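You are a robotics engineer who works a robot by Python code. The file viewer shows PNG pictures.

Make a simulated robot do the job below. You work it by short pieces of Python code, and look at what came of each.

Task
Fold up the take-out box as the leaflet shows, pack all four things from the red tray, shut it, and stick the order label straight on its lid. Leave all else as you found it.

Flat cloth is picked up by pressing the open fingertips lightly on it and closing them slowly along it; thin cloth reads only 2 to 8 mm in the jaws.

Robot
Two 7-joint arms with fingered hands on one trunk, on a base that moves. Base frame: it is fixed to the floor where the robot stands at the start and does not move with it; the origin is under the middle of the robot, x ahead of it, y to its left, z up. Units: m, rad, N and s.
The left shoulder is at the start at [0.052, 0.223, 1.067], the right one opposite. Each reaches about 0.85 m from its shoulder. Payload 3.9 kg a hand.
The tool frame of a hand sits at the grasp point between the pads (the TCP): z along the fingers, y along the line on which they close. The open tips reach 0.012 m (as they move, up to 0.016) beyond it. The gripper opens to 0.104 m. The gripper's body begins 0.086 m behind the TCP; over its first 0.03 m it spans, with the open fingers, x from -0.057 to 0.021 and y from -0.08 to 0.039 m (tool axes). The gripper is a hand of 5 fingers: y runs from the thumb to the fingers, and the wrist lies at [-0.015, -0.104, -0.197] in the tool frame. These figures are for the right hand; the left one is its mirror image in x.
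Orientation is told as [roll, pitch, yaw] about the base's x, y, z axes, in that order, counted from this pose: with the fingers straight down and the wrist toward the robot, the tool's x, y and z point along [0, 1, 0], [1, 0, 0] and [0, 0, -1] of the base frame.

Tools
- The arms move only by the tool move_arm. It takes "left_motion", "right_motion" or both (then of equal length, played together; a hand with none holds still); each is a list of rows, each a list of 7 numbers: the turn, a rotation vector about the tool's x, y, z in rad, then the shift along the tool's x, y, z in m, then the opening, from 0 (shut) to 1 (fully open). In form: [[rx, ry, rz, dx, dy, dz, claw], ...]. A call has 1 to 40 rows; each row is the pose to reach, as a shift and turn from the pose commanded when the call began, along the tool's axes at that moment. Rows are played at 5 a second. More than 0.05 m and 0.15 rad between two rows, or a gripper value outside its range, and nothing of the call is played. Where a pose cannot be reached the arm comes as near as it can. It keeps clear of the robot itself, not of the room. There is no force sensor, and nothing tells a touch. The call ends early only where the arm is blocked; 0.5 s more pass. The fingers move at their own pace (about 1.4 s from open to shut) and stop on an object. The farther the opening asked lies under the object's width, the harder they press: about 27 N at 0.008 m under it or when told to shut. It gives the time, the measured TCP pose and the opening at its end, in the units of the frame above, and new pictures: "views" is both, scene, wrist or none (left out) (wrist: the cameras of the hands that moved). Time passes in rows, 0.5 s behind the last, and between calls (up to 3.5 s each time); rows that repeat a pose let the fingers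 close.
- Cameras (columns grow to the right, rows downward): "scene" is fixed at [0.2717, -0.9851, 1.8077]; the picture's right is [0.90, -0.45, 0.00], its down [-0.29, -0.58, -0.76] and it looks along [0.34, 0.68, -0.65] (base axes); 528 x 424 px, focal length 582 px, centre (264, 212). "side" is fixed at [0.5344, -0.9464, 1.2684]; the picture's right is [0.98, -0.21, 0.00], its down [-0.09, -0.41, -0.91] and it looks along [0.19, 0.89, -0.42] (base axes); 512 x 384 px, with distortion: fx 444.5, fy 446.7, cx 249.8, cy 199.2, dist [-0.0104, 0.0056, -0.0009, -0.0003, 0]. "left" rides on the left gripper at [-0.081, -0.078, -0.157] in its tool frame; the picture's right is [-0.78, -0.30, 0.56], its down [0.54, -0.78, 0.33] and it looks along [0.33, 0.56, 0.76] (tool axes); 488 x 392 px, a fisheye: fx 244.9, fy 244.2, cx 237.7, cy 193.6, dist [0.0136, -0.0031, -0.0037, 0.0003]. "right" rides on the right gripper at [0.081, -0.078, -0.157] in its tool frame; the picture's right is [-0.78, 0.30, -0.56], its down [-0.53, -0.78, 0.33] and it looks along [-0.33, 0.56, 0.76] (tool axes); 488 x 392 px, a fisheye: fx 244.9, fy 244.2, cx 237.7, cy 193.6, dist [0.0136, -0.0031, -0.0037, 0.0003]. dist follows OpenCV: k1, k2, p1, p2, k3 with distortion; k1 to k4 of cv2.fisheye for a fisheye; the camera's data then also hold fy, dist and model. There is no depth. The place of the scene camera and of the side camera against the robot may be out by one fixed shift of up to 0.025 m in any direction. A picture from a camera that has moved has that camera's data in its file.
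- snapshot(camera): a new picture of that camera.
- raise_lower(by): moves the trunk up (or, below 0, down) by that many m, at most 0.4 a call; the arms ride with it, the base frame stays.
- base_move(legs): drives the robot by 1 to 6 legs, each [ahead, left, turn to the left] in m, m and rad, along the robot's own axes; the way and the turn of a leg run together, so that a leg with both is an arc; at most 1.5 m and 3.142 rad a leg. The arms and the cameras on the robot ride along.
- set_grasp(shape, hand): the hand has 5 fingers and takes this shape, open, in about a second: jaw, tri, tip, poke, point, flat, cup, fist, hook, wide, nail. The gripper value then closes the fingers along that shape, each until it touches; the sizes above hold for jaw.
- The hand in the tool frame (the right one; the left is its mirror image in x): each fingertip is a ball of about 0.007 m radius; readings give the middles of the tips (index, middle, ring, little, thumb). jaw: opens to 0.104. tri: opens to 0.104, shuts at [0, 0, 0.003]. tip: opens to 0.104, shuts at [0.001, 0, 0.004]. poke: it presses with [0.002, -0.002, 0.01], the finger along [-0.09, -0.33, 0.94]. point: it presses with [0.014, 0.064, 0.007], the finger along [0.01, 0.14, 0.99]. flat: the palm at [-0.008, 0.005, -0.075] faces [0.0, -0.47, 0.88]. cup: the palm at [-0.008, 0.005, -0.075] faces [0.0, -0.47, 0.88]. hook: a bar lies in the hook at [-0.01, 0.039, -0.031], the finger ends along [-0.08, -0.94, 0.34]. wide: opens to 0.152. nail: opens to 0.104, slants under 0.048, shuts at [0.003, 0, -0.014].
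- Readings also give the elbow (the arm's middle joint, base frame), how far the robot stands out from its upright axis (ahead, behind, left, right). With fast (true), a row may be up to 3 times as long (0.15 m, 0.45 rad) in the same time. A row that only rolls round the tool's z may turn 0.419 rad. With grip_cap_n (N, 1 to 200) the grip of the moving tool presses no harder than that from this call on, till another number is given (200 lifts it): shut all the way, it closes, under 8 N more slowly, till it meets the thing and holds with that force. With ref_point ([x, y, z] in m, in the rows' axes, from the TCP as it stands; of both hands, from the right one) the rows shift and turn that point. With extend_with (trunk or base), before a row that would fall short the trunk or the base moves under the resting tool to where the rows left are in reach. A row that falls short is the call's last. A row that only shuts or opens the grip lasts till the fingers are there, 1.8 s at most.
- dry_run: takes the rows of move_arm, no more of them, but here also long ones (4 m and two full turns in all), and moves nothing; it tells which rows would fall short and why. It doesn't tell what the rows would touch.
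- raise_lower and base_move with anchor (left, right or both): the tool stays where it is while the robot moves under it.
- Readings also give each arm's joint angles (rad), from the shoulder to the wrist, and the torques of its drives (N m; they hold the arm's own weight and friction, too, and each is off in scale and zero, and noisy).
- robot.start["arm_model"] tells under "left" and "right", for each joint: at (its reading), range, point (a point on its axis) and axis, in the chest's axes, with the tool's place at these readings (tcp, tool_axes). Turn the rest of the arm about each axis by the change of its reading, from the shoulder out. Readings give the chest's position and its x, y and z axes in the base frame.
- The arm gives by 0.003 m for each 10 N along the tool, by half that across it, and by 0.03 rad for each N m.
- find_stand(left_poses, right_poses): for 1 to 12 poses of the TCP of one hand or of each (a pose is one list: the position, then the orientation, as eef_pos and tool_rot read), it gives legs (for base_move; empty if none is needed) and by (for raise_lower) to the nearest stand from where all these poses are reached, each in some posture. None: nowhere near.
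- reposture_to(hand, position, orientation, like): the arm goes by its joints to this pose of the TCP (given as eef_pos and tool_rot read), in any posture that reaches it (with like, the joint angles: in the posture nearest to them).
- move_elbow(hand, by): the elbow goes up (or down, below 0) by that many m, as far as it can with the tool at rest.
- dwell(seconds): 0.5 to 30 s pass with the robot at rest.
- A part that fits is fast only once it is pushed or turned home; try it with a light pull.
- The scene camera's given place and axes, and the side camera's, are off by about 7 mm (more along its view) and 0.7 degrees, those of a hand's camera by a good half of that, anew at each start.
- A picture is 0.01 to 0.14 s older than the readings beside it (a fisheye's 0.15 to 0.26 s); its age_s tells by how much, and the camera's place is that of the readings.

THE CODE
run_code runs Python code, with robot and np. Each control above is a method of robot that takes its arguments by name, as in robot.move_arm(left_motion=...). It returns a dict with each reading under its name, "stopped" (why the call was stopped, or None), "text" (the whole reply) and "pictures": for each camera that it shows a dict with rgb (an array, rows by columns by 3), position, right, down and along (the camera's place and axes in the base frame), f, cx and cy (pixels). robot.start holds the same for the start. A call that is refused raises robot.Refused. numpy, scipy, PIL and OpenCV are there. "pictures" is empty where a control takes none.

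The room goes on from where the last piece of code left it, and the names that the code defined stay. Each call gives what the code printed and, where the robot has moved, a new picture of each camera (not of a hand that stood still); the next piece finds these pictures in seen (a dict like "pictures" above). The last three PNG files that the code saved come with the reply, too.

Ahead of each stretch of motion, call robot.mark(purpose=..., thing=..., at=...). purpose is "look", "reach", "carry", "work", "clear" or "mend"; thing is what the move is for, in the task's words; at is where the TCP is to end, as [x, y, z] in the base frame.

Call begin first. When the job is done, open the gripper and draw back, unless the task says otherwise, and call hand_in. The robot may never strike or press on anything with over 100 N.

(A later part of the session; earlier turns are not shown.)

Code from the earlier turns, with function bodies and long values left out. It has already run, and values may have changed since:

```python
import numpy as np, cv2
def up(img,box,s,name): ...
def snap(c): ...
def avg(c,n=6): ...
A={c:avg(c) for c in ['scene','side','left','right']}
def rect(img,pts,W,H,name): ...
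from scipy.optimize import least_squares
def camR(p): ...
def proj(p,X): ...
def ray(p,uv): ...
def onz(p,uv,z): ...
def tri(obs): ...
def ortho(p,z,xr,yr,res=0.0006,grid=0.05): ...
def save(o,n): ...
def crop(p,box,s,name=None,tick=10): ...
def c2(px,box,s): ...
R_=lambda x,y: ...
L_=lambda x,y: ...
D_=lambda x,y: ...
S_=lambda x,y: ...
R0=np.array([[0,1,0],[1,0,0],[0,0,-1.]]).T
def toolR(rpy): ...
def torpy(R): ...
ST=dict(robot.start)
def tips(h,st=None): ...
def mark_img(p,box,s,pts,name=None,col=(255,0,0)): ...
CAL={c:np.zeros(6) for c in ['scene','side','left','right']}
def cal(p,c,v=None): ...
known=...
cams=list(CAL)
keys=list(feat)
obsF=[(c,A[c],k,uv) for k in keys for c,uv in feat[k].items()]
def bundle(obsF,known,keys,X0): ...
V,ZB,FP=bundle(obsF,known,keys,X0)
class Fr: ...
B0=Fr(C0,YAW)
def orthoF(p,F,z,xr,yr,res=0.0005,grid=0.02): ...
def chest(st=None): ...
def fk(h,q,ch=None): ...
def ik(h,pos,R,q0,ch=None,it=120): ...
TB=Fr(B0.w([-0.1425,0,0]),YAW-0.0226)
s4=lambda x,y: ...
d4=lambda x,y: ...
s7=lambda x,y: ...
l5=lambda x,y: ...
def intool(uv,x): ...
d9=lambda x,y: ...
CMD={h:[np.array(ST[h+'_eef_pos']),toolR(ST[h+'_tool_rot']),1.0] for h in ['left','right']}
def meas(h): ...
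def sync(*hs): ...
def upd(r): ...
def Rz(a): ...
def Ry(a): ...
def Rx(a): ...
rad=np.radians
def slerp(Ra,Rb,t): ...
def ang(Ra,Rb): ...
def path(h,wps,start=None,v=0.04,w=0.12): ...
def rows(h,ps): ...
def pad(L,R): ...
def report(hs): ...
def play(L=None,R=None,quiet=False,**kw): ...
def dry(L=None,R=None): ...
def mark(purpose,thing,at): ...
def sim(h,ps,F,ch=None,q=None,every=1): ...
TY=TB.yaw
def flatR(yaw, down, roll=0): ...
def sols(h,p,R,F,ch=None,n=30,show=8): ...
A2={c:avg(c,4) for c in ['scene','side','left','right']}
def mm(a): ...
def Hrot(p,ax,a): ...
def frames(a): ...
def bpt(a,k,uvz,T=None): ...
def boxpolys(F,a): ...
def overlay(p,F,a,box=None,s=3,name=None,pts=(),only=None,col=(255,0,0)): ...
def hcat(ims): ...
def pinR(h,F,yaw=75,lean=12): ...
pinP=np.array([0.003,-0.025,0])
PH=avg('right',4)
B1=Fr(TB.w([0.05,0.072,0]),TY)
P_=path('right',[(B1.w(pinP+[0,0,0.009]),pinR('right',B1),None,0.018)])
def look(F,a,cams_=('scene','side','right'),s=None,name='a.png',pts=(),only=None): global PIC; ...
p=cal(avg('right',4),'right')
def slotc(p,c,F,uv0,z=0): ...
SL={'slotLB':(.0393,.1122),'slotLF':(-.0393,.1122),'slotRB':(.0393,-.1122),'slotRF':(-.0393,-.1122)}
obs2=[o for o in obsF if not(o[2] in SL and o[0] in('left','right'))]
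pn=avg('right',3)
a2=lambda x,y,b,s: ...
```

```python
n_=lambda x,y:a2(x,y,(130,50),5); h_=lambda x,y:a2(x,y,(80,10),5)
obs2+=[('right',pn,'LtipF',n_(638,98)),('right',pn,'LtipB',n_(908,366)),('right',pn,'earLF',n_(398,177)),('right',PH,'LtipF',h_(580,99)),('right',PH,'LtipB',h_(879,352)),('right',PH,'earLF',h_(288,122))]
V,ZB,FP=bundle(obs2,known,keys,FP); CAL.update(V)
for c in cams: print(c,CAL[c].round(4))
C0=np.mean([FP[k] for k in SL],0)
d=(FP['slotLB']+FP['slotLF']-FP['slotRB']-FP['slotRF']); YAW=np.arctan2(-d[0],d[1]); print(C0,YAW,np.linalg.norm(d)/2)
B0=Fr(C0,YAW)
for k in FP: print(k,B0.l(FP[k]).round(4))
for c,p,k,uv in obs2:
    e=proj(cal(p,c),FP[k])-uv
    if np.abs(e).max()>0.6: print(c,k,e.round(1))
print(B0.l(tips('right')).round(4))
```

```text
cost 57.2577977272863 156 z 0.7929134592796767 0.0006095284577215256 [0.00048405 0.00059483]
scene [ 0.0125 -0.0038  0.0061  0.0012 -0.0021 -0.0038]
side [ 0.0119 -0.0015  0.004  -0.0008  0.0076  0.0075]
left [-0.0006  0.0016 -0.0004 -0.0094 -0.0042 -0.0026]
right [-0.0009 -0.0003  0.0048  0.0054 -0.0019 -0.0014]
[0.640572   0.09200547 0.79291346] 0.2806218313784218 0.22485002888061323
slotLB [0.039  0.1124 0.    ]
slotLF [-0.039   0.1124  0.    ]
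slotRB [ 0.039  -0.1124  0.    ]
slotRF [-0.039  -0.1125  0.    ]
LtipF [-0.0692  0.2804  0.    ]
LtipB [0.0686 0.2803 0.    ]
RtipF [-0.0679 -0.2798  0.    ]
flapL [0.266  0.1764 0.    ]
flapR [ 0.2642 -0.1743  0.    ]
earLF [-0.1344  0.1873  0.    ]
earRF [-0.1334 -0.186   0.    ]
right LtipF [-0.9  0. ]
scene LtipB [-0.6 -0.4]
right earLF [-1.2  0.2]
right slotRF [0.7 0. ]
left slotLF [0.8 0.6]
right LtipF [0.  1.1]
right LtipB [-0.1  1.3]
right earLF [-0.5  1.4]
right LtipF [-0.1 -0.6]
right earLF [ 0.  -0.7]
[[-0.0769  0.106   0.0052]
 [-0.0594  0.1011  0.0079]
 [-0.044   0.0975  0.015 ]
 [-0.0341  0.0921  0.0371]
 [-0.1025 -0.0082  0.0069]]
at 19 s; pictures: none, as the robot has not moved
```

```python
B0=Fr([C0[0],C0[1],0.7925],YAW); ZB=0.7925
TB=Fr(B0.w([-0.1415,0,0]),YAW-0.0226)
def flatR(yaw,down,roll=0): return Rz(yaw)@Ry(down)@Rx(roll)@Ry(-rad(44))@R0
sync('left')
Rf=flatR(YAW-rad(40),rad(12)); FT=np.array(ST['left_fingertips'])
print(((FT-FT[2])@(B0.R.T@Rf).T).round(4))
tR=FT[2]
def at(F,p,R,t): return F.w(p)-R@t
PL=path('left',[(at(B0,[-0.20,0.16,0.09],Rf,tR),Rf,1),(at(B0,[-0.178,0.085,-0.022],Rf,tR),Rf,1,0.03),(at(B0,[-0.156,0.08,-0.022],Rf,tR),Rf,1,0.012)])
Rp=pinR('right',B0)
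PR=path('right',[(CMD['right'][0]+[0,0,0.02],None,1,0.01),(B0.w(pinP+[0,0,0.028]),Rp,1,0.025),(B0.w(pinP+[0,0,0.0075]),None,None,0.006)])
print(len(PL),len(PR)); sim('left',PL,B0,every=3); dry(PL,PR)
```

```text
[[-0.0288 -0.0309 -0.002 ]
 [-0.0062 -0.0216 -0.0031]
 [ 0.      0.      0.    ]
 [-0.0047  0.0337 -0.0024]
 [-0.0872 -0.0285 -0.0027]]
20 11
0 e0.000 [ 0.18  1.03  0.77  2.04  1.27 -1.9   0.06] tcp [-0.25   0.56   0.292] wr [-0.36   0.586  0.484] el [-0.526  0.593  0.23 ]
3 e0.000 [ 0.08  0.7   0.76  2.34  1.19 -1.82  0.  ] tcp [-0.256  0.465  0.224] wr [-0.383  0.518  0.4  ] el [-0.539  0.525  0.14 ]
6 e0.009 [-0.09  0.34  0.63  2.49  1.02 -1.62 -0.22] tcp [-0.261  0.371  0.156] wr [-0.396  0.455  0.309] el [-0.589  0.426  0.078]
7 e0.017 [-0.17  0.23  0.55  2.49  0.96 -1.53 -0.33] tcp [-0.263  0.339  0.134] wr [-0.397  0.435  0.275] el [-0.614  0.391  0.068]
8 e0.015 [-0.24  0.13  0.46  2.49  0.91 -1.42 -0.46] tcp [-0.265  0.307  0.111] wr [-0.402  0.411  0.246] el [-0.639  0.357  0.066]
9 e0.003 [-0.32  0.05  0.37  2.49  0.88 -1.31 -0.59] tcp [-0.267  0.276  0.089] wr [-0.408  0.385  0.222] el [-0.664  0.329  0.068]
12 e0.000 [-0.47 -0.08  0.1   2.3   0.92 -0.99 -1.01] tcp [-0.273  0.181  0.021] wr [-0.412  0.316  0.133] el [-0.709  0.283  0.086]
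15 e0.000 [-0.44 -0.14 -0.01  2.06  0.92 -0.81 -1.19] tcp [-0.26   0.136 -0.046] wr [-0.399  0.271  0.066] el [-0.701  0.262  0.084]
18 e0.000 [-0.36 -0.17 -0.06  1.85  0.96 -0.69 -1.3 ] tcp [-0.24   0.103 -0.091] wr [-0.379  0.239  0.021] el [-0.676  0.251  0.076]
19 e0.000 [-0.33 -0.17 -0.06  1.82  0.94 -0.7  -1.29] tcp [-0.229  0.101 -0.091] wr [-0.368  0.236  0.021] el [-0.666  0.249  0.073]
dry: left hand would fall short: row 8, 9, 10 (row 8: joint 4 at its end (1 is at the shoulder); short by 0.039 m and 0.07 rad; another posture of the arm reaches the last pose; with extend_with the robot looks for a place from which the rows are in reach)
left fingertips at the last pose, as now bent (base frame): [[0.45, 0.087, 0.775], [0.47, 0.103, 0.775], [0.47, 0.127, 0.775], [0.455, 0.157, 0.77], [0.398, 0.078, 0.773]]
right fingertips at the last pose, as now bent (base frame): [[0.645, 0.12, 0.795], [0.661, 0.128, 0.799], [0.677, 0.128, 0.807], [0.687, 0.126, 0.828], [0.651, 0.015, 0.797]]
at 21 s; pictures: scene, side
```

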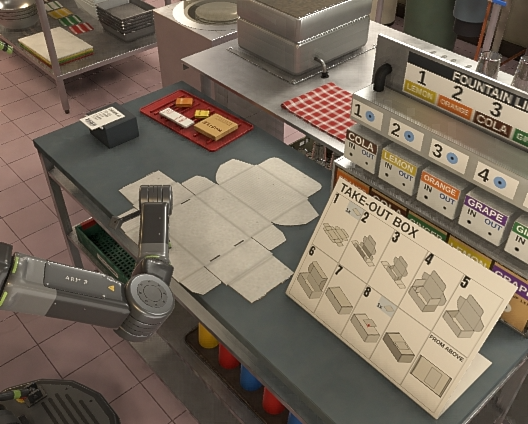

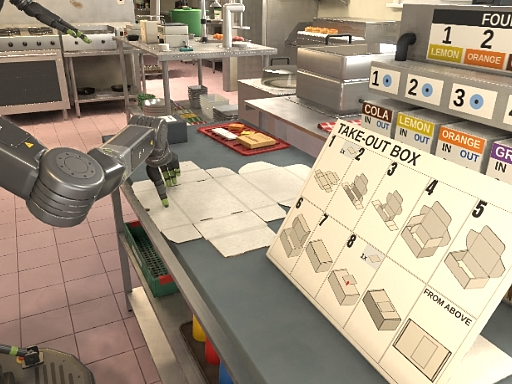

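```python
PL=path('left',[(at(B0,[-0.17,0.38,0.09],Rf,tR),Rf,1,0.045),(at(B0,[-0.178,0.2,0.01],Rf,tR),Rf,1,0.045),(at(B0,[-0.175,0.095,-0.022],Rf,tR),Rf,1,0.035),(at(B0,[-0.156,0.08,-0.022],Rf,tR),Rf,1,0.012)])
def okdry(L=None,R=None):
    L,R=pad(L,R); n=len(L or R); idx=np.unique(np.linspace(0,n-1,min(n,40)).round().astype(int)); a={}
    if L: a['left_motion']=rows('left',[L[i] for i in idx])
    if R: a['right_motion']=rows('right',[R[i] for i in idx])
    t=robot.dry_run(**a)['text']; ok='would fall short' not in t
    if not ok: print('dry:',t[:500])
    return ok
if okdry(PL,PR):
    mark('reach','front wall of the take-out box',PL[-1][0])
    play(PL,PR); print(B0.l(tips('left')).round(4),B0.l(tips('right')).round(4))
    crop(avg('left',2),(150,40,400,240),4,'a.png')
```

```text
left pos [0.3941 0.1248 0.7019] err mm [ 1.9 -0.5  0.4] rot err [ 0.001  0.002 -0.001] w 0.096 q [-0.25  0.19 -0.38  1.83  0.77 -0.39 -0.76]
right pos [0.65   0.0684 0.8027] err mm [-0.4 -0.4  2.7] rot err [-0.001  0.001 -0.001] w 0.104 q [ 1.05  0.43 -1.1   1.12  1.41 -0.94 -0.95]
[[-0.1836  0.0464 -0.0191]
 [-0.1591  0.0561 -0.0179]
 [-0.1528  0.0793 -0.0182]
 [-0.159   0.1119 -0.0234]
 [-0.2357  0.0529 -0.0212]] [[ 0.0126  0.0325  0.0067]
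 [ 0.029   0.0286  0.0098]
 [ 0.0445  0.0253  0.0169]
 [ 0.0544  0.02    0.0389]
 [-0.0134 -0.0827  0.008 ]]
at 28 s; pictures: scene, right, left, side, a.png
```

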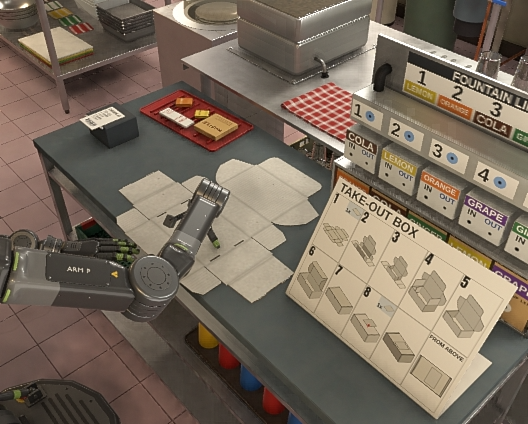

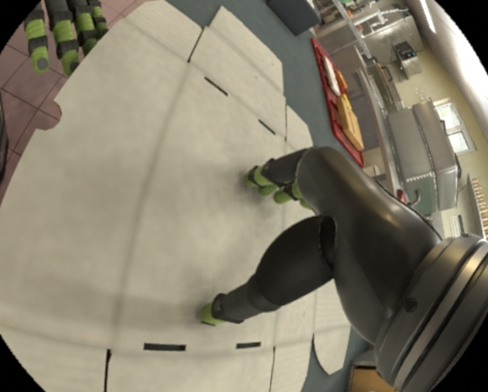

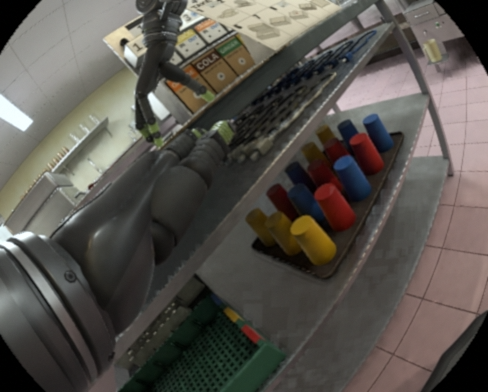

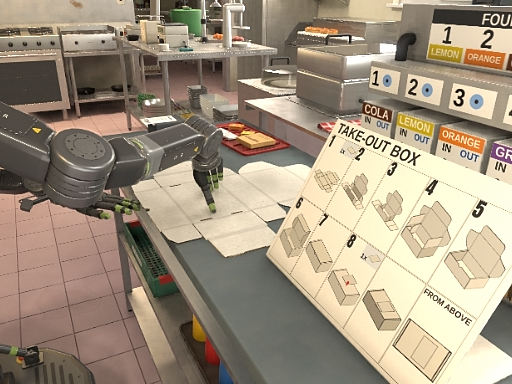

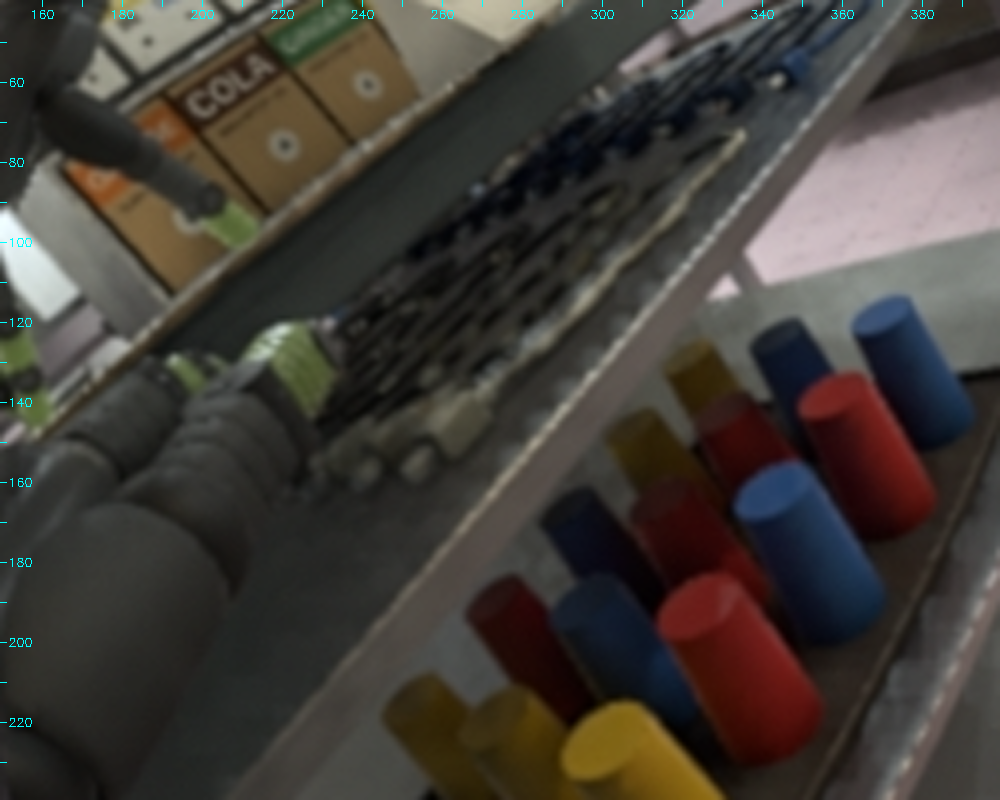

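```python
FT=np.array(ST['left_fingertips']); tR=FT[2]; off=meas('left')[0]-CMD['left'][0]
def Fpt(th,r,o,v): t=rad(th); return np.array([-0.0745-r*np.cos(t)-o*np.sin(t),v,-0.001+r*np.sin(t)-o*np.cos(t)])
W=[([-0.150,0.08,-0.011],0.006),([-0.150,0.08,0.008],0.007)]+[(Fpt(th,r,0.008,0.07),0.02) for th,r in [(22,.066),(34,.062),(46,.06),(58,.06),(70,.06),(82,.06),(94,.06),(104,.06),(112,.06)]]
PL=path('left',[(at(B0,p,Rf,tR)-off,Rf,1,s) for p,s in W])
if okdry(PL):
    mark('work','front wall of the take-out box',PL[-1][0])
    play(PL); print(B0.l(tips('left')).round(4),B0.l(tips('right')).round(4))
    look(B0,dict(F=112),('side','right','left'))
```

```text
left pos [0.4841 0.142  0.777 ] err mm [-0.6 -0.  -0.2] rot err [ 0.002  0.004 -0.001] w 0.096 q [ 0.06  0.22 -0.43  1.84  0.56 -0.6  -0.38]
[[-0.0923  0.0379  0.0559]
 [-0.0683  0.0484  0.0535]
 [-0.0612  0.0702  0.0575]
 [-0.0674  0.1033  0.0523]
 [-0.1443  0.0444  0.0538]] [[ 0.0134  0.0336  0.0087]
 [ 0.0301  0.0296  0.0114]
 [ 0.0455  0.0263  0.0185]
 [ 0.0555  0.0212  0.0406]
 [-0.0129 -0.0799  0.0094]]
at 32 s; pictures: scene, right, left, side, a.png
```

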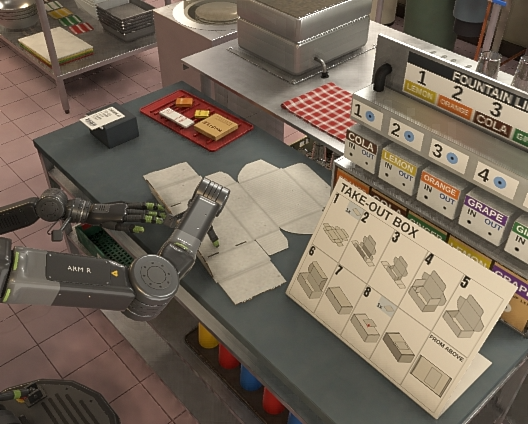

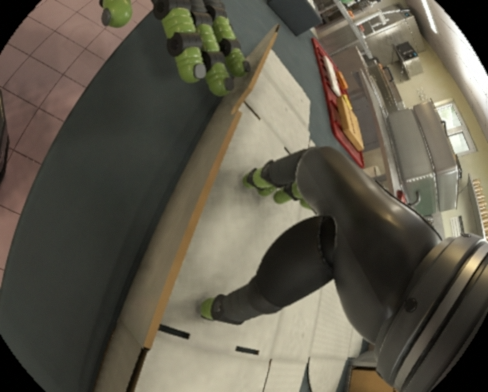

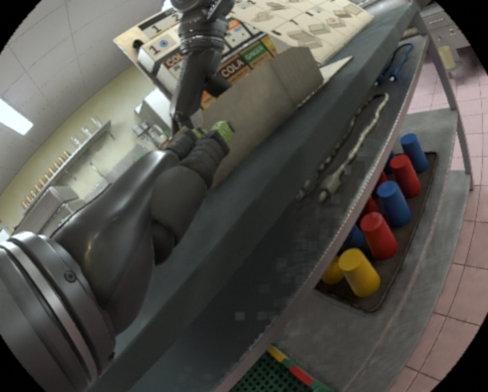

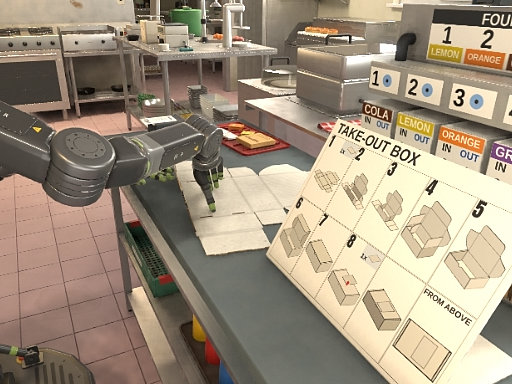

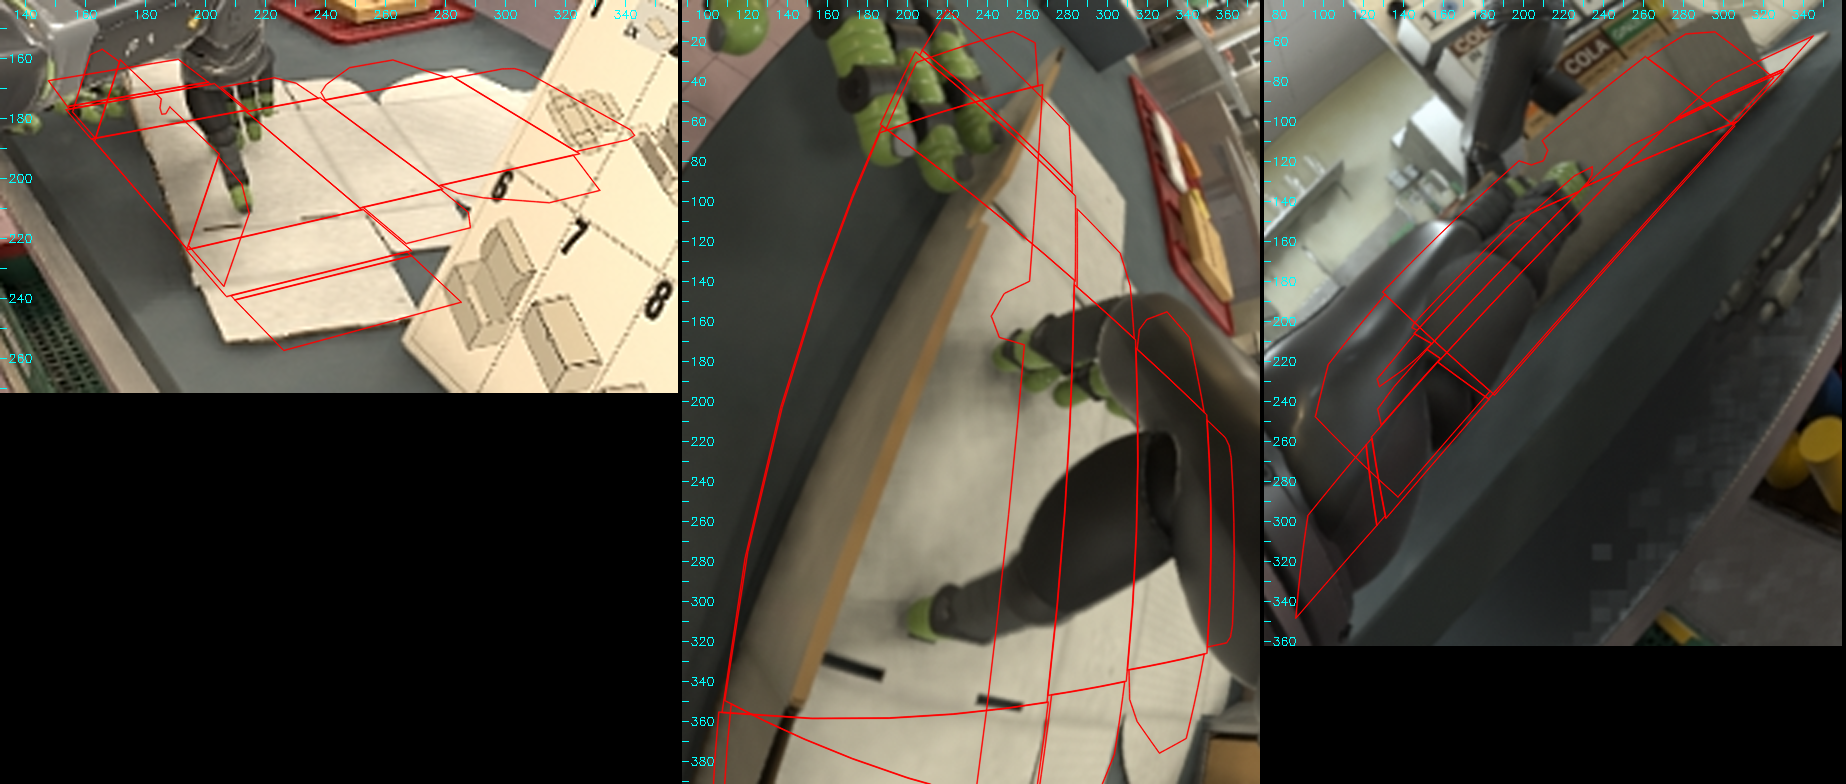

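```python
print(ST['left_joint torques'],ST['right_joint torques'])
PIC['scene']=cal(avg('scene',3),'scene')
save(orthoF(PIC['scene'],B0,0,(-0.14,0.42),(-0.34,0.32),0.0007),'a.png')
crop(PIC['right'],(80,0,340,392),3,'b.png')
save(hcat([crop(PIC['left'],(190,20,370,200),4),crop(PIC['side'],(160,150,310,270),5)]),'c.png')
```

```text
[9.67, -2.11, 2.43, 9.02, -0.02, 1.62, -0.19] [12.12, 1.8, 3.56, 3.76, 0.63, -0.13, 0.15]
at 34 s; pictures: a.png, b.png, c.png
```

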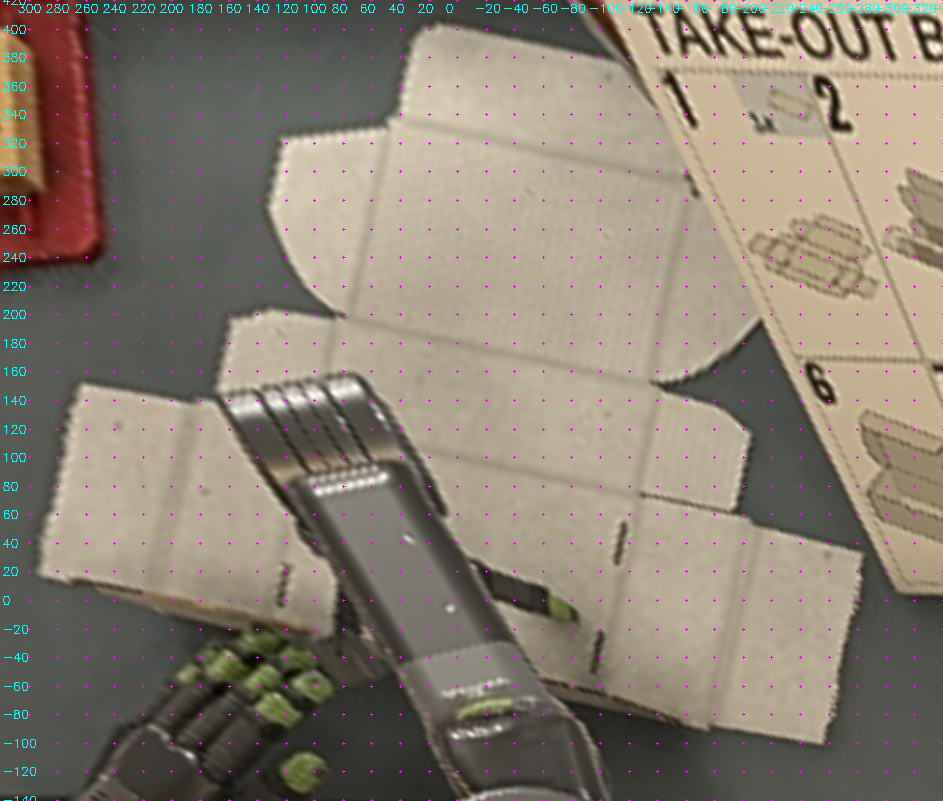

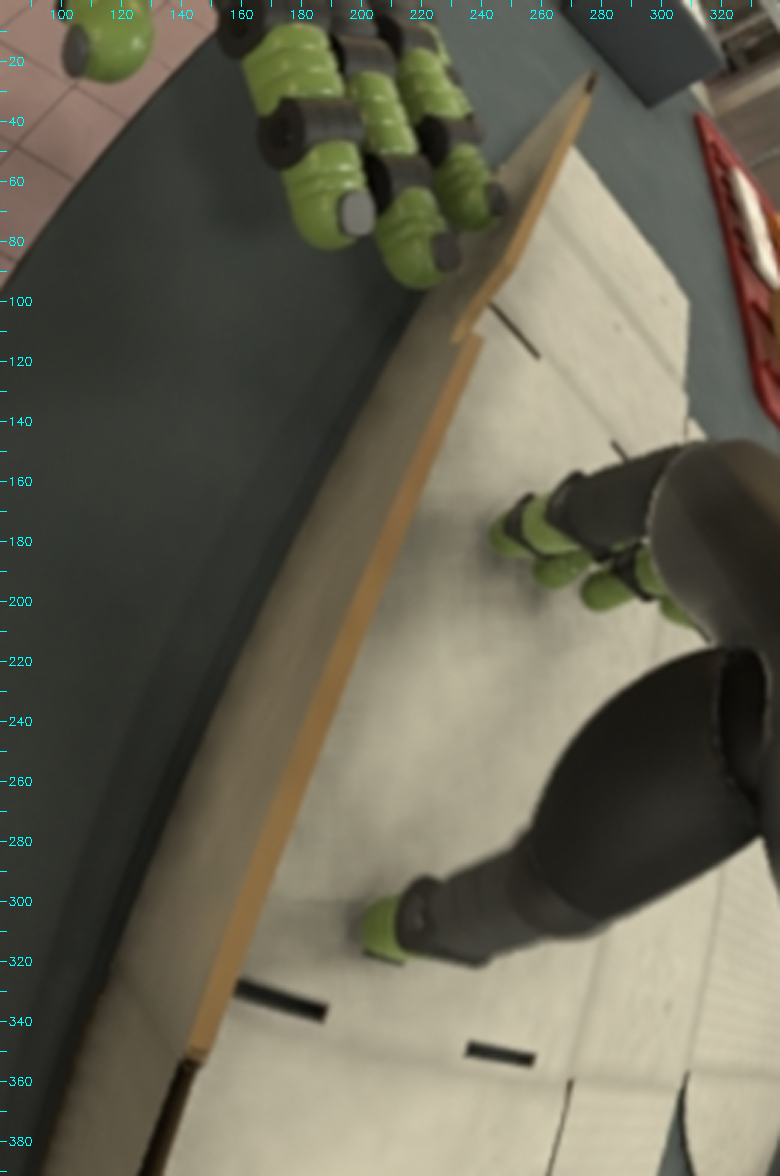

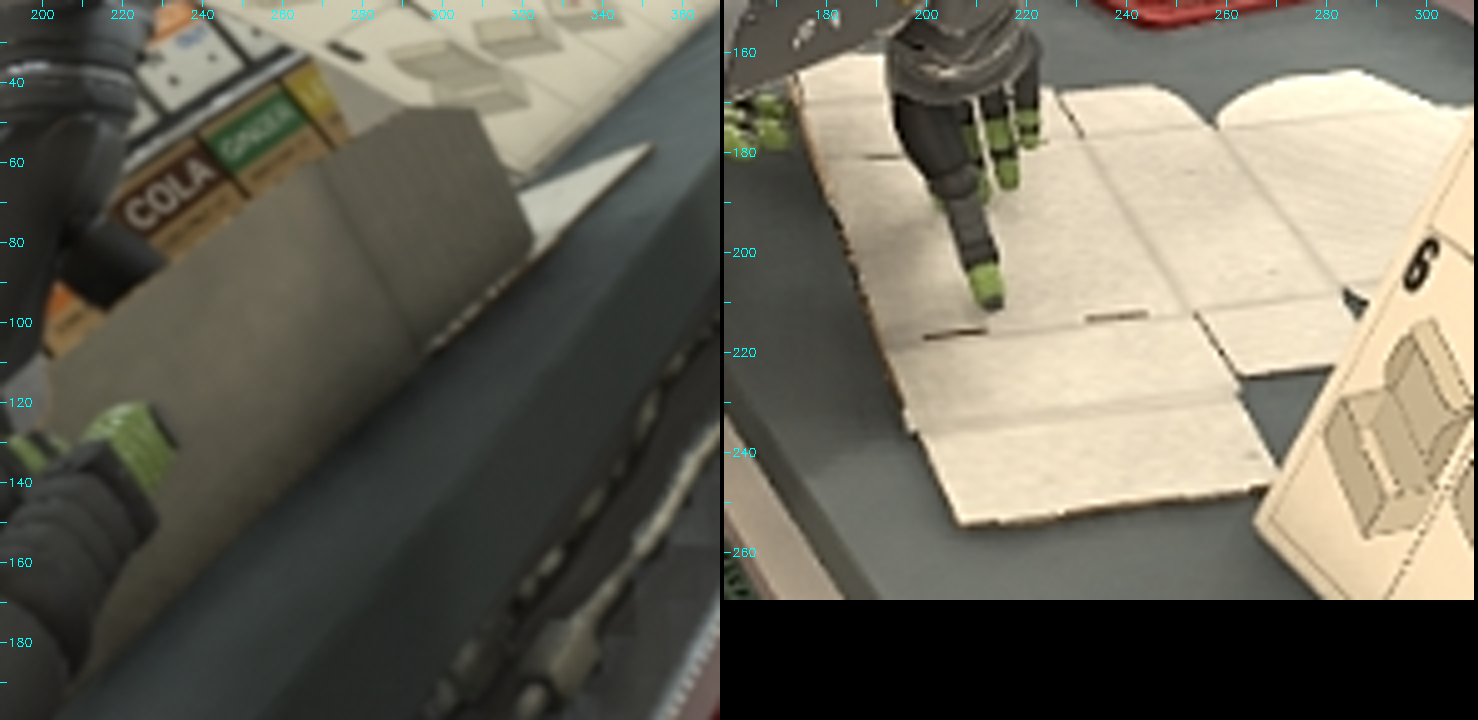

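```python
class Fr6(Fr):
    def __init__(s,o,yaw,rx=0,ry=0): s.o=np.array(o,float); s.yaw=yaw; s.rx=rx; s.ry=ry; s.R=Rz(yaw)@Ry(ry)@Rx(rx)
def fitbox(obs,F,a,free,tilt=True,fixpose=False):
    """obs: (picture, panel, (u,v[,z]) mm, pixel)"""
    def mk(x): return Fr6(F.o+x[:3],F.yaw+x[3],x[4],x[5]),{**a,**{k:x[6+i] for i,k in enumerate(free)}}
    def res(x):
        G,b=mk(x);T=frames(b)
        r=[proj(p,G.w(bpt(b,k,q,T)))-uv for p,k,q,uv in obs]
        pr=[(F.o[2]+x[2]-ZB)/(0.003 if tilt else 1e-5),x[4]/(0.05 if tilt else 1e-5),x[5]/(0.05 if tilt else 1e-5)]+list(x[[0,1,3]]/(1e-5 if fixpose else 1))
        return np.r_[np.ravel(r),pr,(x[6:]-[a.get(k,0) for k in free])/200]
    s=least_squares(res,np.r_[np.zeros(6),[a.get(k,0) for k in free]],loss='soft_l1',f_scale=1.5,x_scale=np.r_[.01,.01,.01,.05,.05,.05,[5]*len(free)])
    G,b=mk(s.x)
    print('pose in table frame',TB.l(G.o).round(4),'yaw deg',round(np.degrees(G.yaw-TB.yaw),1),'roll,pitch',np.degrees([G.rx,G.ry]).round(1),{k:round(float(b[k]),1) for k in free})
    print(' res',np.round(np.linalg.norm(s.fun[:2*len(obs)].reshape(-1,2),axis=1),1))
    return G,b
def px(x,y,box,s): return c2((x+.5,y+.5),box,s)
r3=lambda x,y:px(x,y,(80,0),3); so=lambda x,y:proj(PIC['scene'],B0.w([0.42-0.0007*y,0.32-0.0007*x,0]))
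l4=lambda x,y:px(x,y,(190,20),4)
pr,ps_,pl=PIC['right'],PIC['scene'],PIC['left']
obs=[(pr,'base',(-39,-112.4),r3(282,1001)),(pr,'base',(39,-112.4),r3(500,1054)),(pr,'F',(-153,-115.5,-1),r3(196,1056)),(pr,'F',(-153,115.5,-1),r3(514,266)),(pr,'F',(-153,-10,-1),r3(477,340)),(pr,'eFL',(-135,186,-1),r3(594,73)),
(ps_,'IL',(69,280.5),so(80,383)),(ps_,'IL',(-69,280.5),so(38,577)),(ps_,'IR',(-69,-280.5),so(826,744)),(ps_,'IR',(69,-280.5),so(863,553)),(ps_,'flL',(266,176.5),so(281,138)),(ps_,'base',(39,-112.4),so(621,542)),(ps_,'base',(-39,112.4),so(285,584)),
(pl,'eFR',(-135,-186,-2),l4(474,108)),(pl,'eFR',(-148,-162,-2),l4(405,104)),(pl,'eFR',(-77.5,-186,-2),l4(533,238)),(pl,'IR',(-69,-280.5),l4(654,143))]
G,AN=fitbox(obs,B0,dict(F=85),['F','eFL','eFR'])
print(G.l(tips('left')).round(4),G.l(tips('right')).round(4))
```

```text
pose in table frame [0.1685 0.0057 0.0003] yaw deg -10.6 roll,pitch [-0.2  0. ] {'F': 75.9, 'eFL': 3.7, 'eFR': 3.6}
 res [ 3.1  1.   0.7 60.5  1.5  4.4  0.7  1.1  1.2  2.   1.1  0.8  0.4  1.5
  1.5  2.3  0.6]
[[-0.1242  0.0105  0.0556]
 [-0.103   0.0256  0.0533]
 [-0.1005  0.0485  0.0574]
 [-0.1134  0.0796  0.0523]
 [-0.1765  0.006   0.0535]] [[-0.02    0.0282  0.0085]
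 [-0.0027  0.0277  0.0112]
 [ 0.013   0.0277  0.0183]
 [ 0.0238  0.0247  0.0404]
 [-0.0222 -0.0883  0.0088]]
at 34 s; pictures: none, as the robot has not moved
```

```python
BF=Fr(np.r_[G.o[:2],ZB],G.yaw)
PL=path('left',[(at(BF,[-0.15,0.09,0.06],Rf,tR),Rf,1,0.025),(at(BF,[-0.2,0.28,0.1],Rf,tR),Rf,1,0.04)])
Rg=BF.R@Ry(-rad(22))@R0
PR=path('right',[(CMD['right'][0]+[0,0,0.03],None,1,0.015),(BF.w([-0.025,-0.03,0.105]),BF.R@Rz(rad(55))@Rx(-rad(12))@R0,1,0.03),(BF.w([-0.115,-0.03,0.11]),Rg,0.7,0.03)])
sim('right',PR,BF,every=4)
if okdry(PL,PR):
    mark('reach','front wall of the take-out box',PR[-1][0])
    play(PL,PR)
    look(BF,dict(F=65),('scene','right','left'))
```

```text
0 e0.000 [ 1.07  0.44 -1.1   1.14  1.4  -0.95 -0.92] tcp [-0.018 -0.031  0.022] wr [-0.05  -0.137  0.217] el [-0.276 -0.339  0.232]
4 e0.000 [ 1.13  0.5  -1.15  1.4   1.09 -0.99 -0.27] tcp [-0.022 -0.031  0.078] wr [-0.086 -0.118  0.273] el [-0.271 -0.358  0.253]
8 e0.000 [ 1.09  0.53 -1.14  1.67  0.65 -1.15  0.44] tcp [-0.045 -0.03   0.106] wr [-0.151 -0.097  0.291] el [-0.278 -0.368  0.244]
12 e0.000 [ 0.93  0.5  -1.12  1.92  0.19 -1.42  0.99] tcp [-0.085 -0.03   0.108] wr [-0.234 -0.074  0.269] el [-0.301 -0.362  0.203]
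15 e0.000 [ 0.84  0.4  -1.15  2.   -0.11 -1.69  1.28] tcp [-0.115 -0.03   0.11 ] wr [-0.286 -0.045  0.254] el [-0.316 -0.335  0.172]
left pos [0.3698 0.3654 0.8222] err mm [1.  0.6 2.3] rot err [0.001 0.    0.   ] w 0.096 q [-0.29  1.04 -0.13  1.98  1.82 -0.3  -0.99]
right pos [0.5522 0.0627 0.9024] err mm [-1.3 -0.3 -0.1] rot err [ 0.    -0.001  0.002] w 0.0762 q [ 0.81  0.41 -1.12  2.01 -0.12 -1.69  1.25]
at 41 s; pictures: scene, right, left, side, a.png
```

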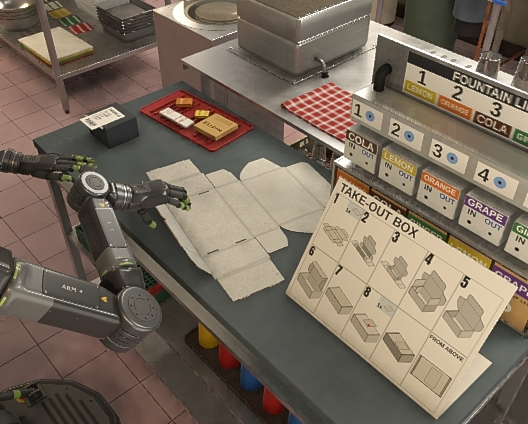

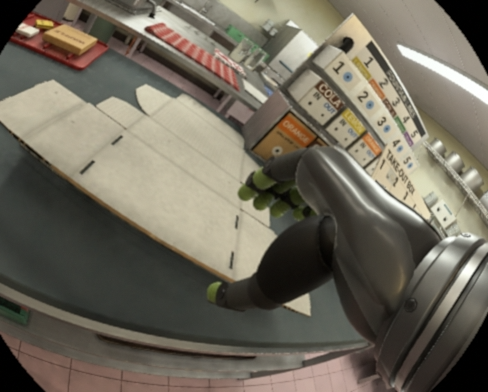

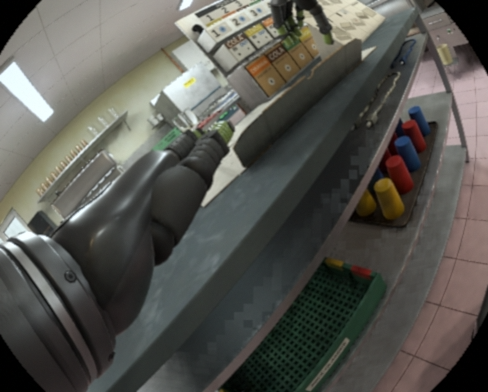

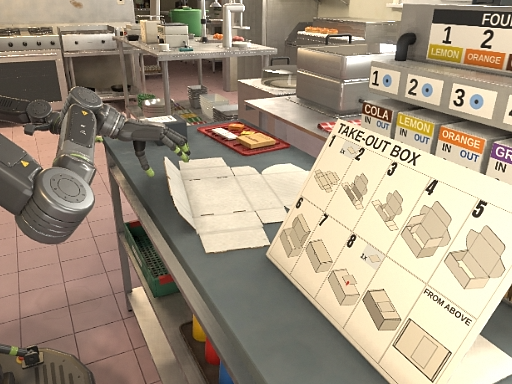

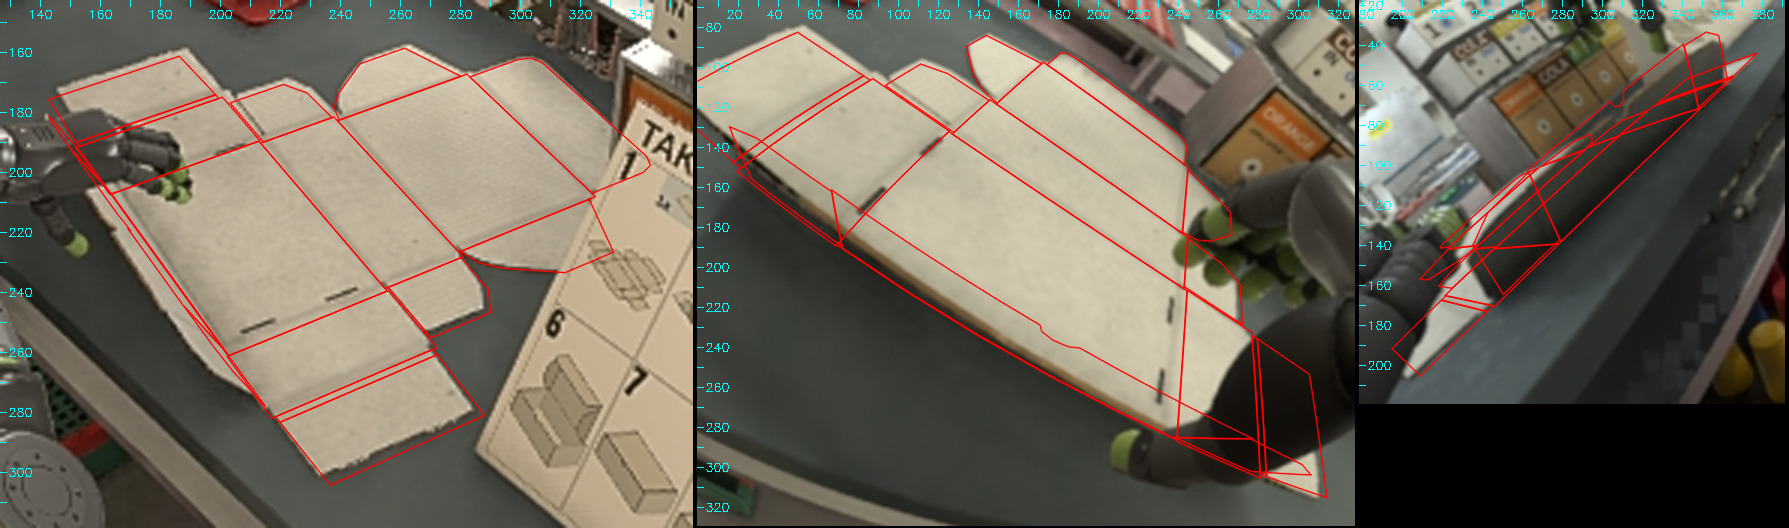

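```python
PIC['side']=cal(avg('side',3),'side')
crop(PIC['scene'],(135,145,345,310),6,'a.png')
save(hcat([crop(PIC['left'],(190,20,390,220),4),crop(PIC['side'],(155,145,315,265),5)]),'b.png')
crop(PIC['right'],(0,60,330,330),4,'c.png')
```

```text
at 41 s; pictures: a.png, b.png, c.png
```

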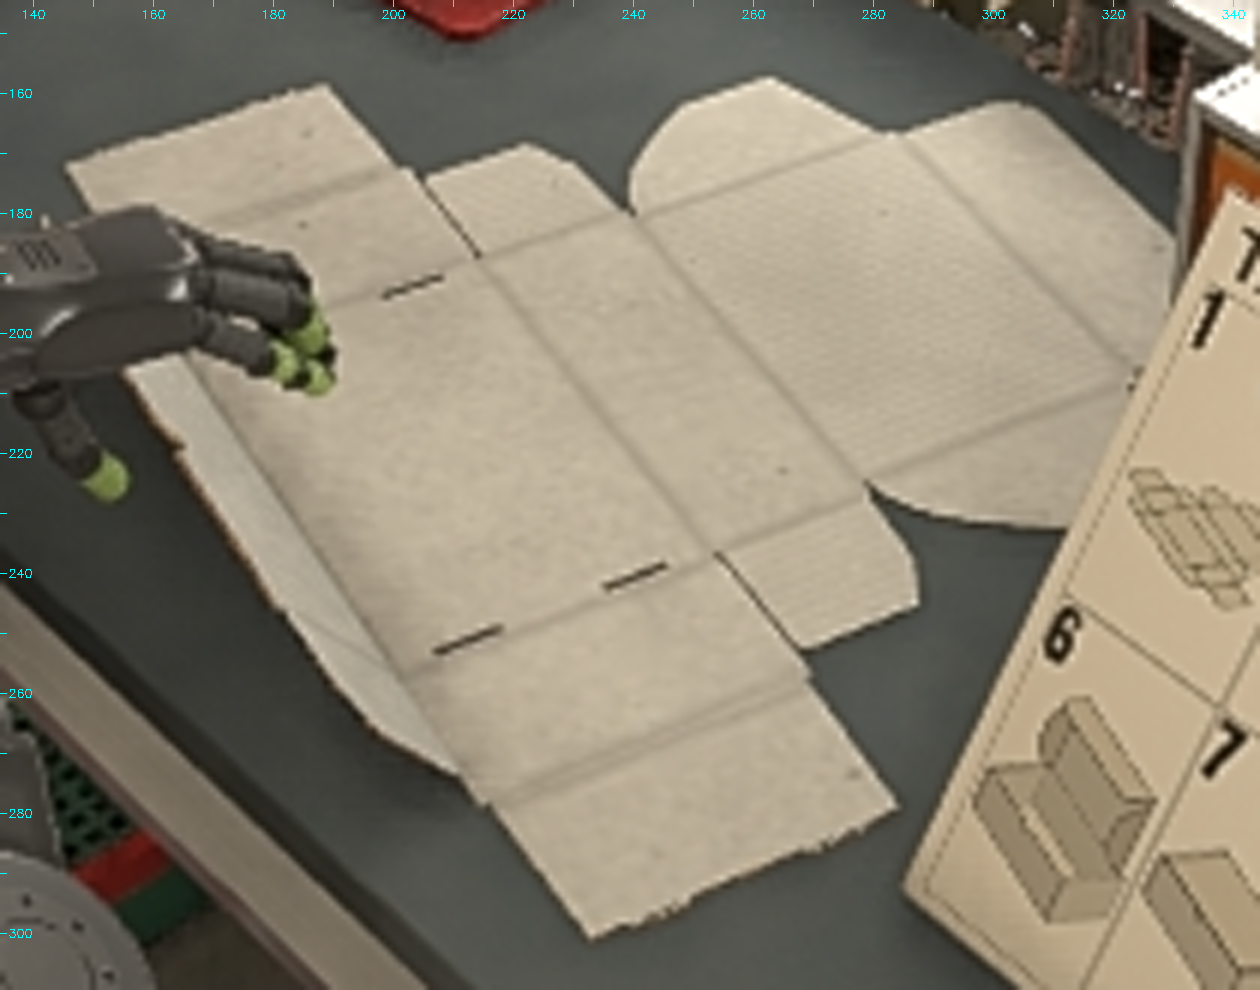

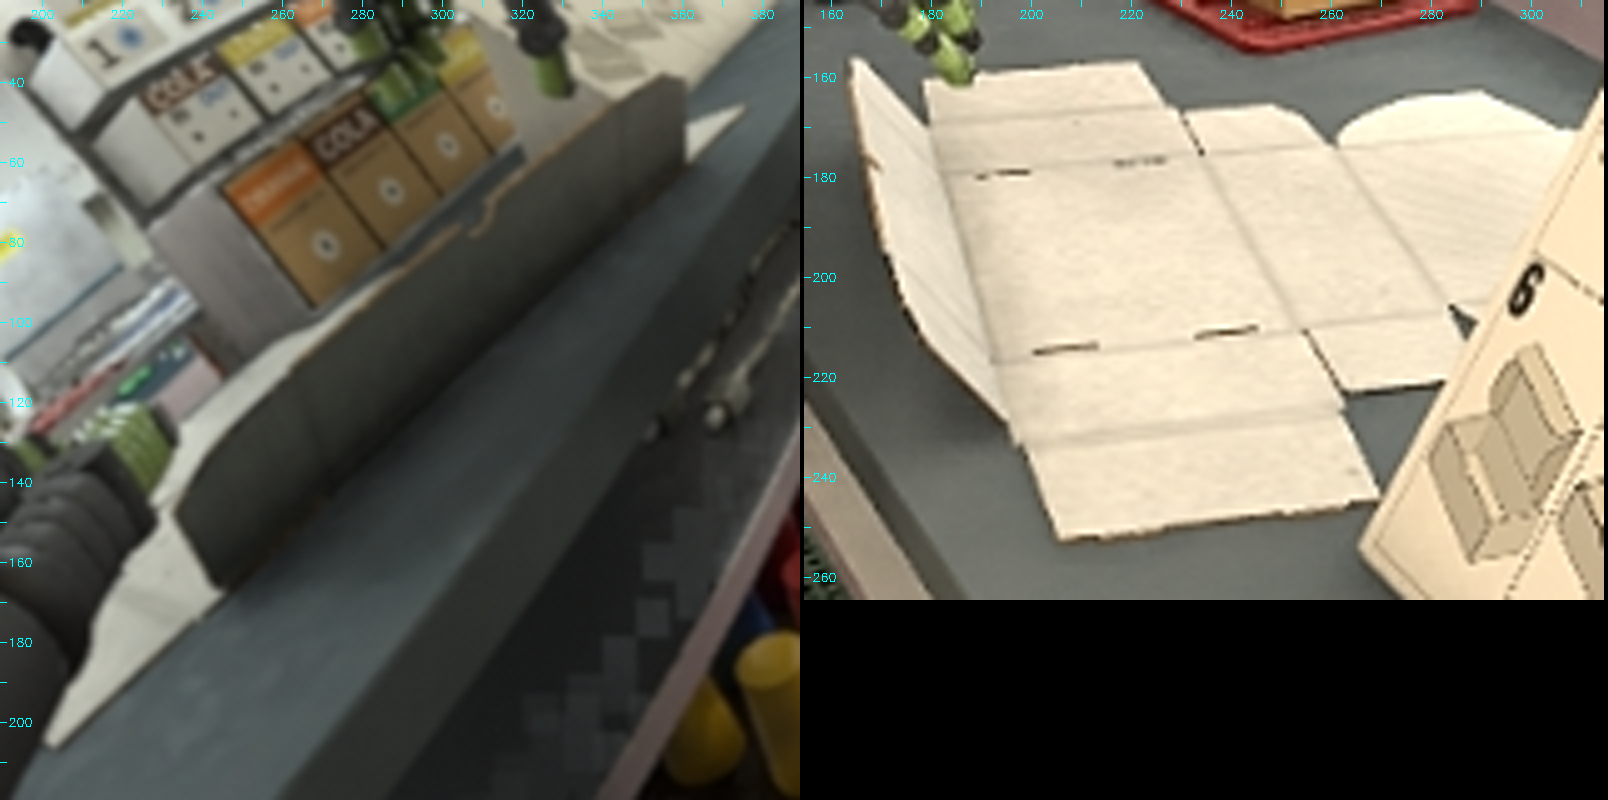

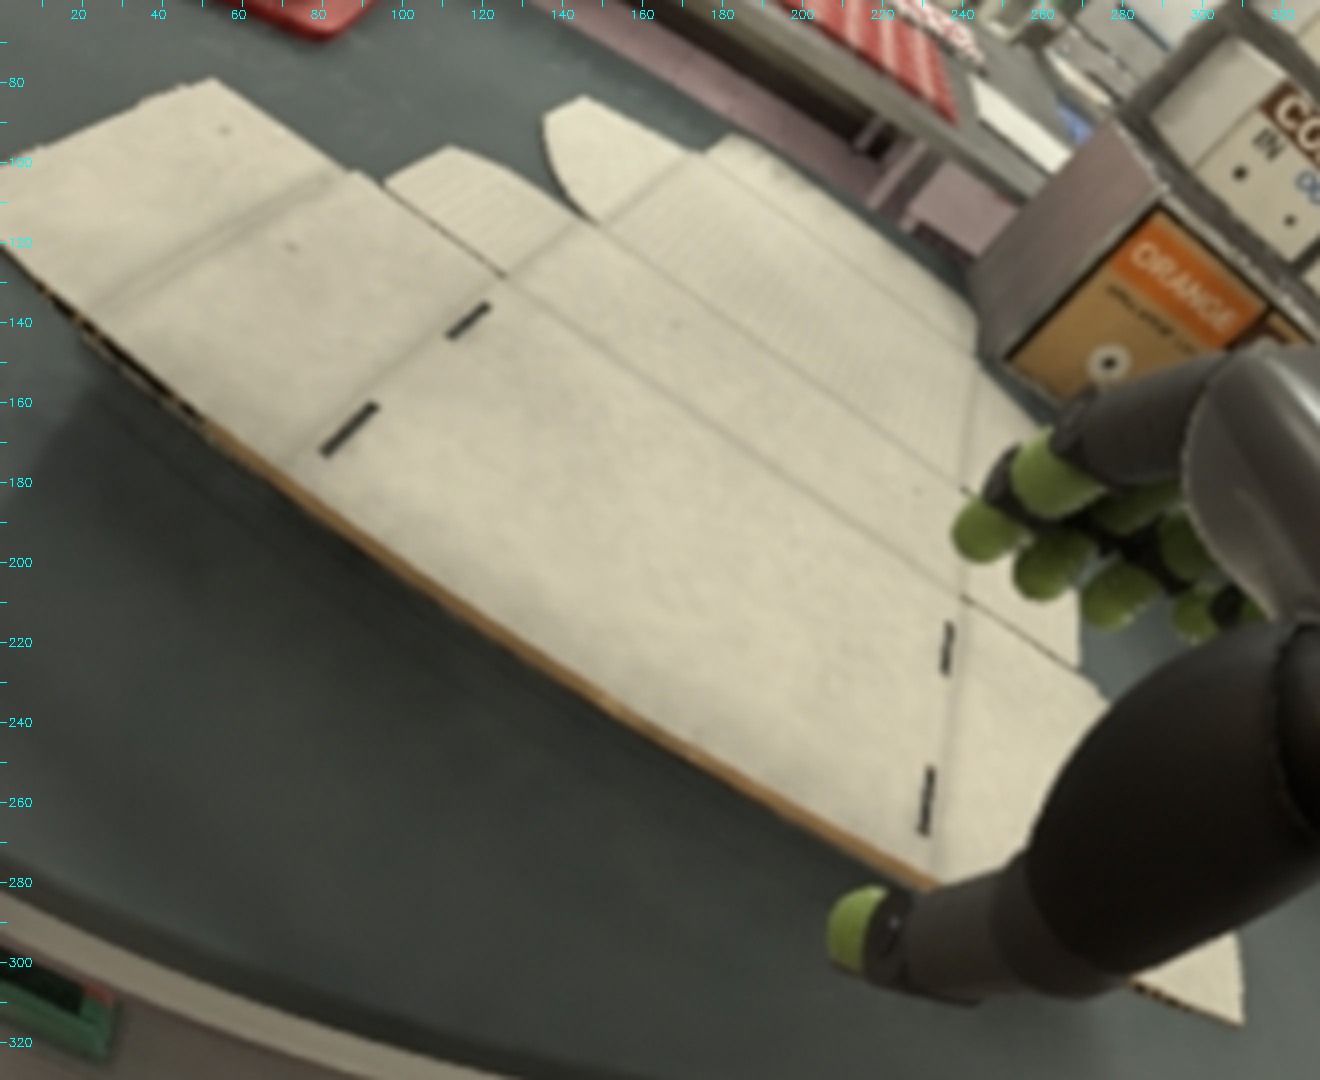

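```python
pr,ps_,pl,pd=PIC['right'],PIC['scene'],PIC['left'],PIC['side']
s_=lambda x,y:px(x,y,(135,145),6); r_=lambda x,y:px(x,y,(0,60),4); l_=lambda x,y:px(x,y,(190,20),4); d_=lambda x,y:px(x-804,y,(155,145),5)
sLB,sLF,sRB,sRF=(39,112.4),(-39,112.4),(39,-112.4),(-39,-112.4)
obs=[(pr,'base',sLB,r_(468,321)),(pr,'base',sLF,r_(350,430)),(pr,'base',sRB,r_(947,648)),(pr,'base',sRF,r_(927,801)),(pr,'IL',(69,280.5),r_(214,77)),(pr,'IR',(-69,-280.5),r_(1243,1026)),(pr,'flL',(266,176.5),r_(583,96)),
(ps_,'base',sLB,s_(413,287)),(ps_,'base',sRB,s_(635,577)),(ps_,'base',sRF,s_(468,640)),(ps_,'IL',(69,280.5),s_(328,84)),(ps_,'IL',(-69,280.5),s_(64,165)),(ps_,'IR',(-69,-280.5),s_(590,941)),(ps_,'IR',(69,-280.5),s_(900,806)),(ps_,'flL',(266,176.5),s_(772,76)),(ps_,'F',(-153,-115.5),s_(277,608)),
(pl,'IL',(-69,280.5),l_(48,748)),(pl,'IR',(-69,-280.5),l_(747,105)),(pl,'eFL',(-135,186),l_(173,514)),(pl,'eFR',(-135,-186),l_(685,80)),(pl,'F',(-143,0),l_(481,231)),
(pd,'eFL',(-135,186),d_(855,57)),(pd,'eFR',(-135,-186),d_(942,366)),(pd,'base',sRF,d_(1066,349)),(pd,'base',sRB,d_(1226,333)),(pd,'IR',(-69,-280.5),d_(1059,541)),(pd,'IL',(69,280.5),d_(1139,62))]
G,AN=fitbox(obs,BF,dict(F=50),['F','eFL','eFR','SL','SR'])
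```

```text
pose in table frame [ 0.1749  0.0135 -0.0008] yaw deg -12.2 roll,pitch [ 0.5 -0. ] {'F': 53.2, 'eFL': -0.8, 'eFR': 1.2, 'SL': 0.1, 'SR': 1.0}
 res [0.3 0.8 0.5 0.5 1.1 0.8 0.5 0.3 0.9 1.  0.2 0.3 0.1 0.8 0.4 0.2 1.1 0.5
 0.2 1.  1.1 1.  4.8 1.  0.7 0.2 0.7]
at 41 s; pictures: none, as the robot has not moved
```

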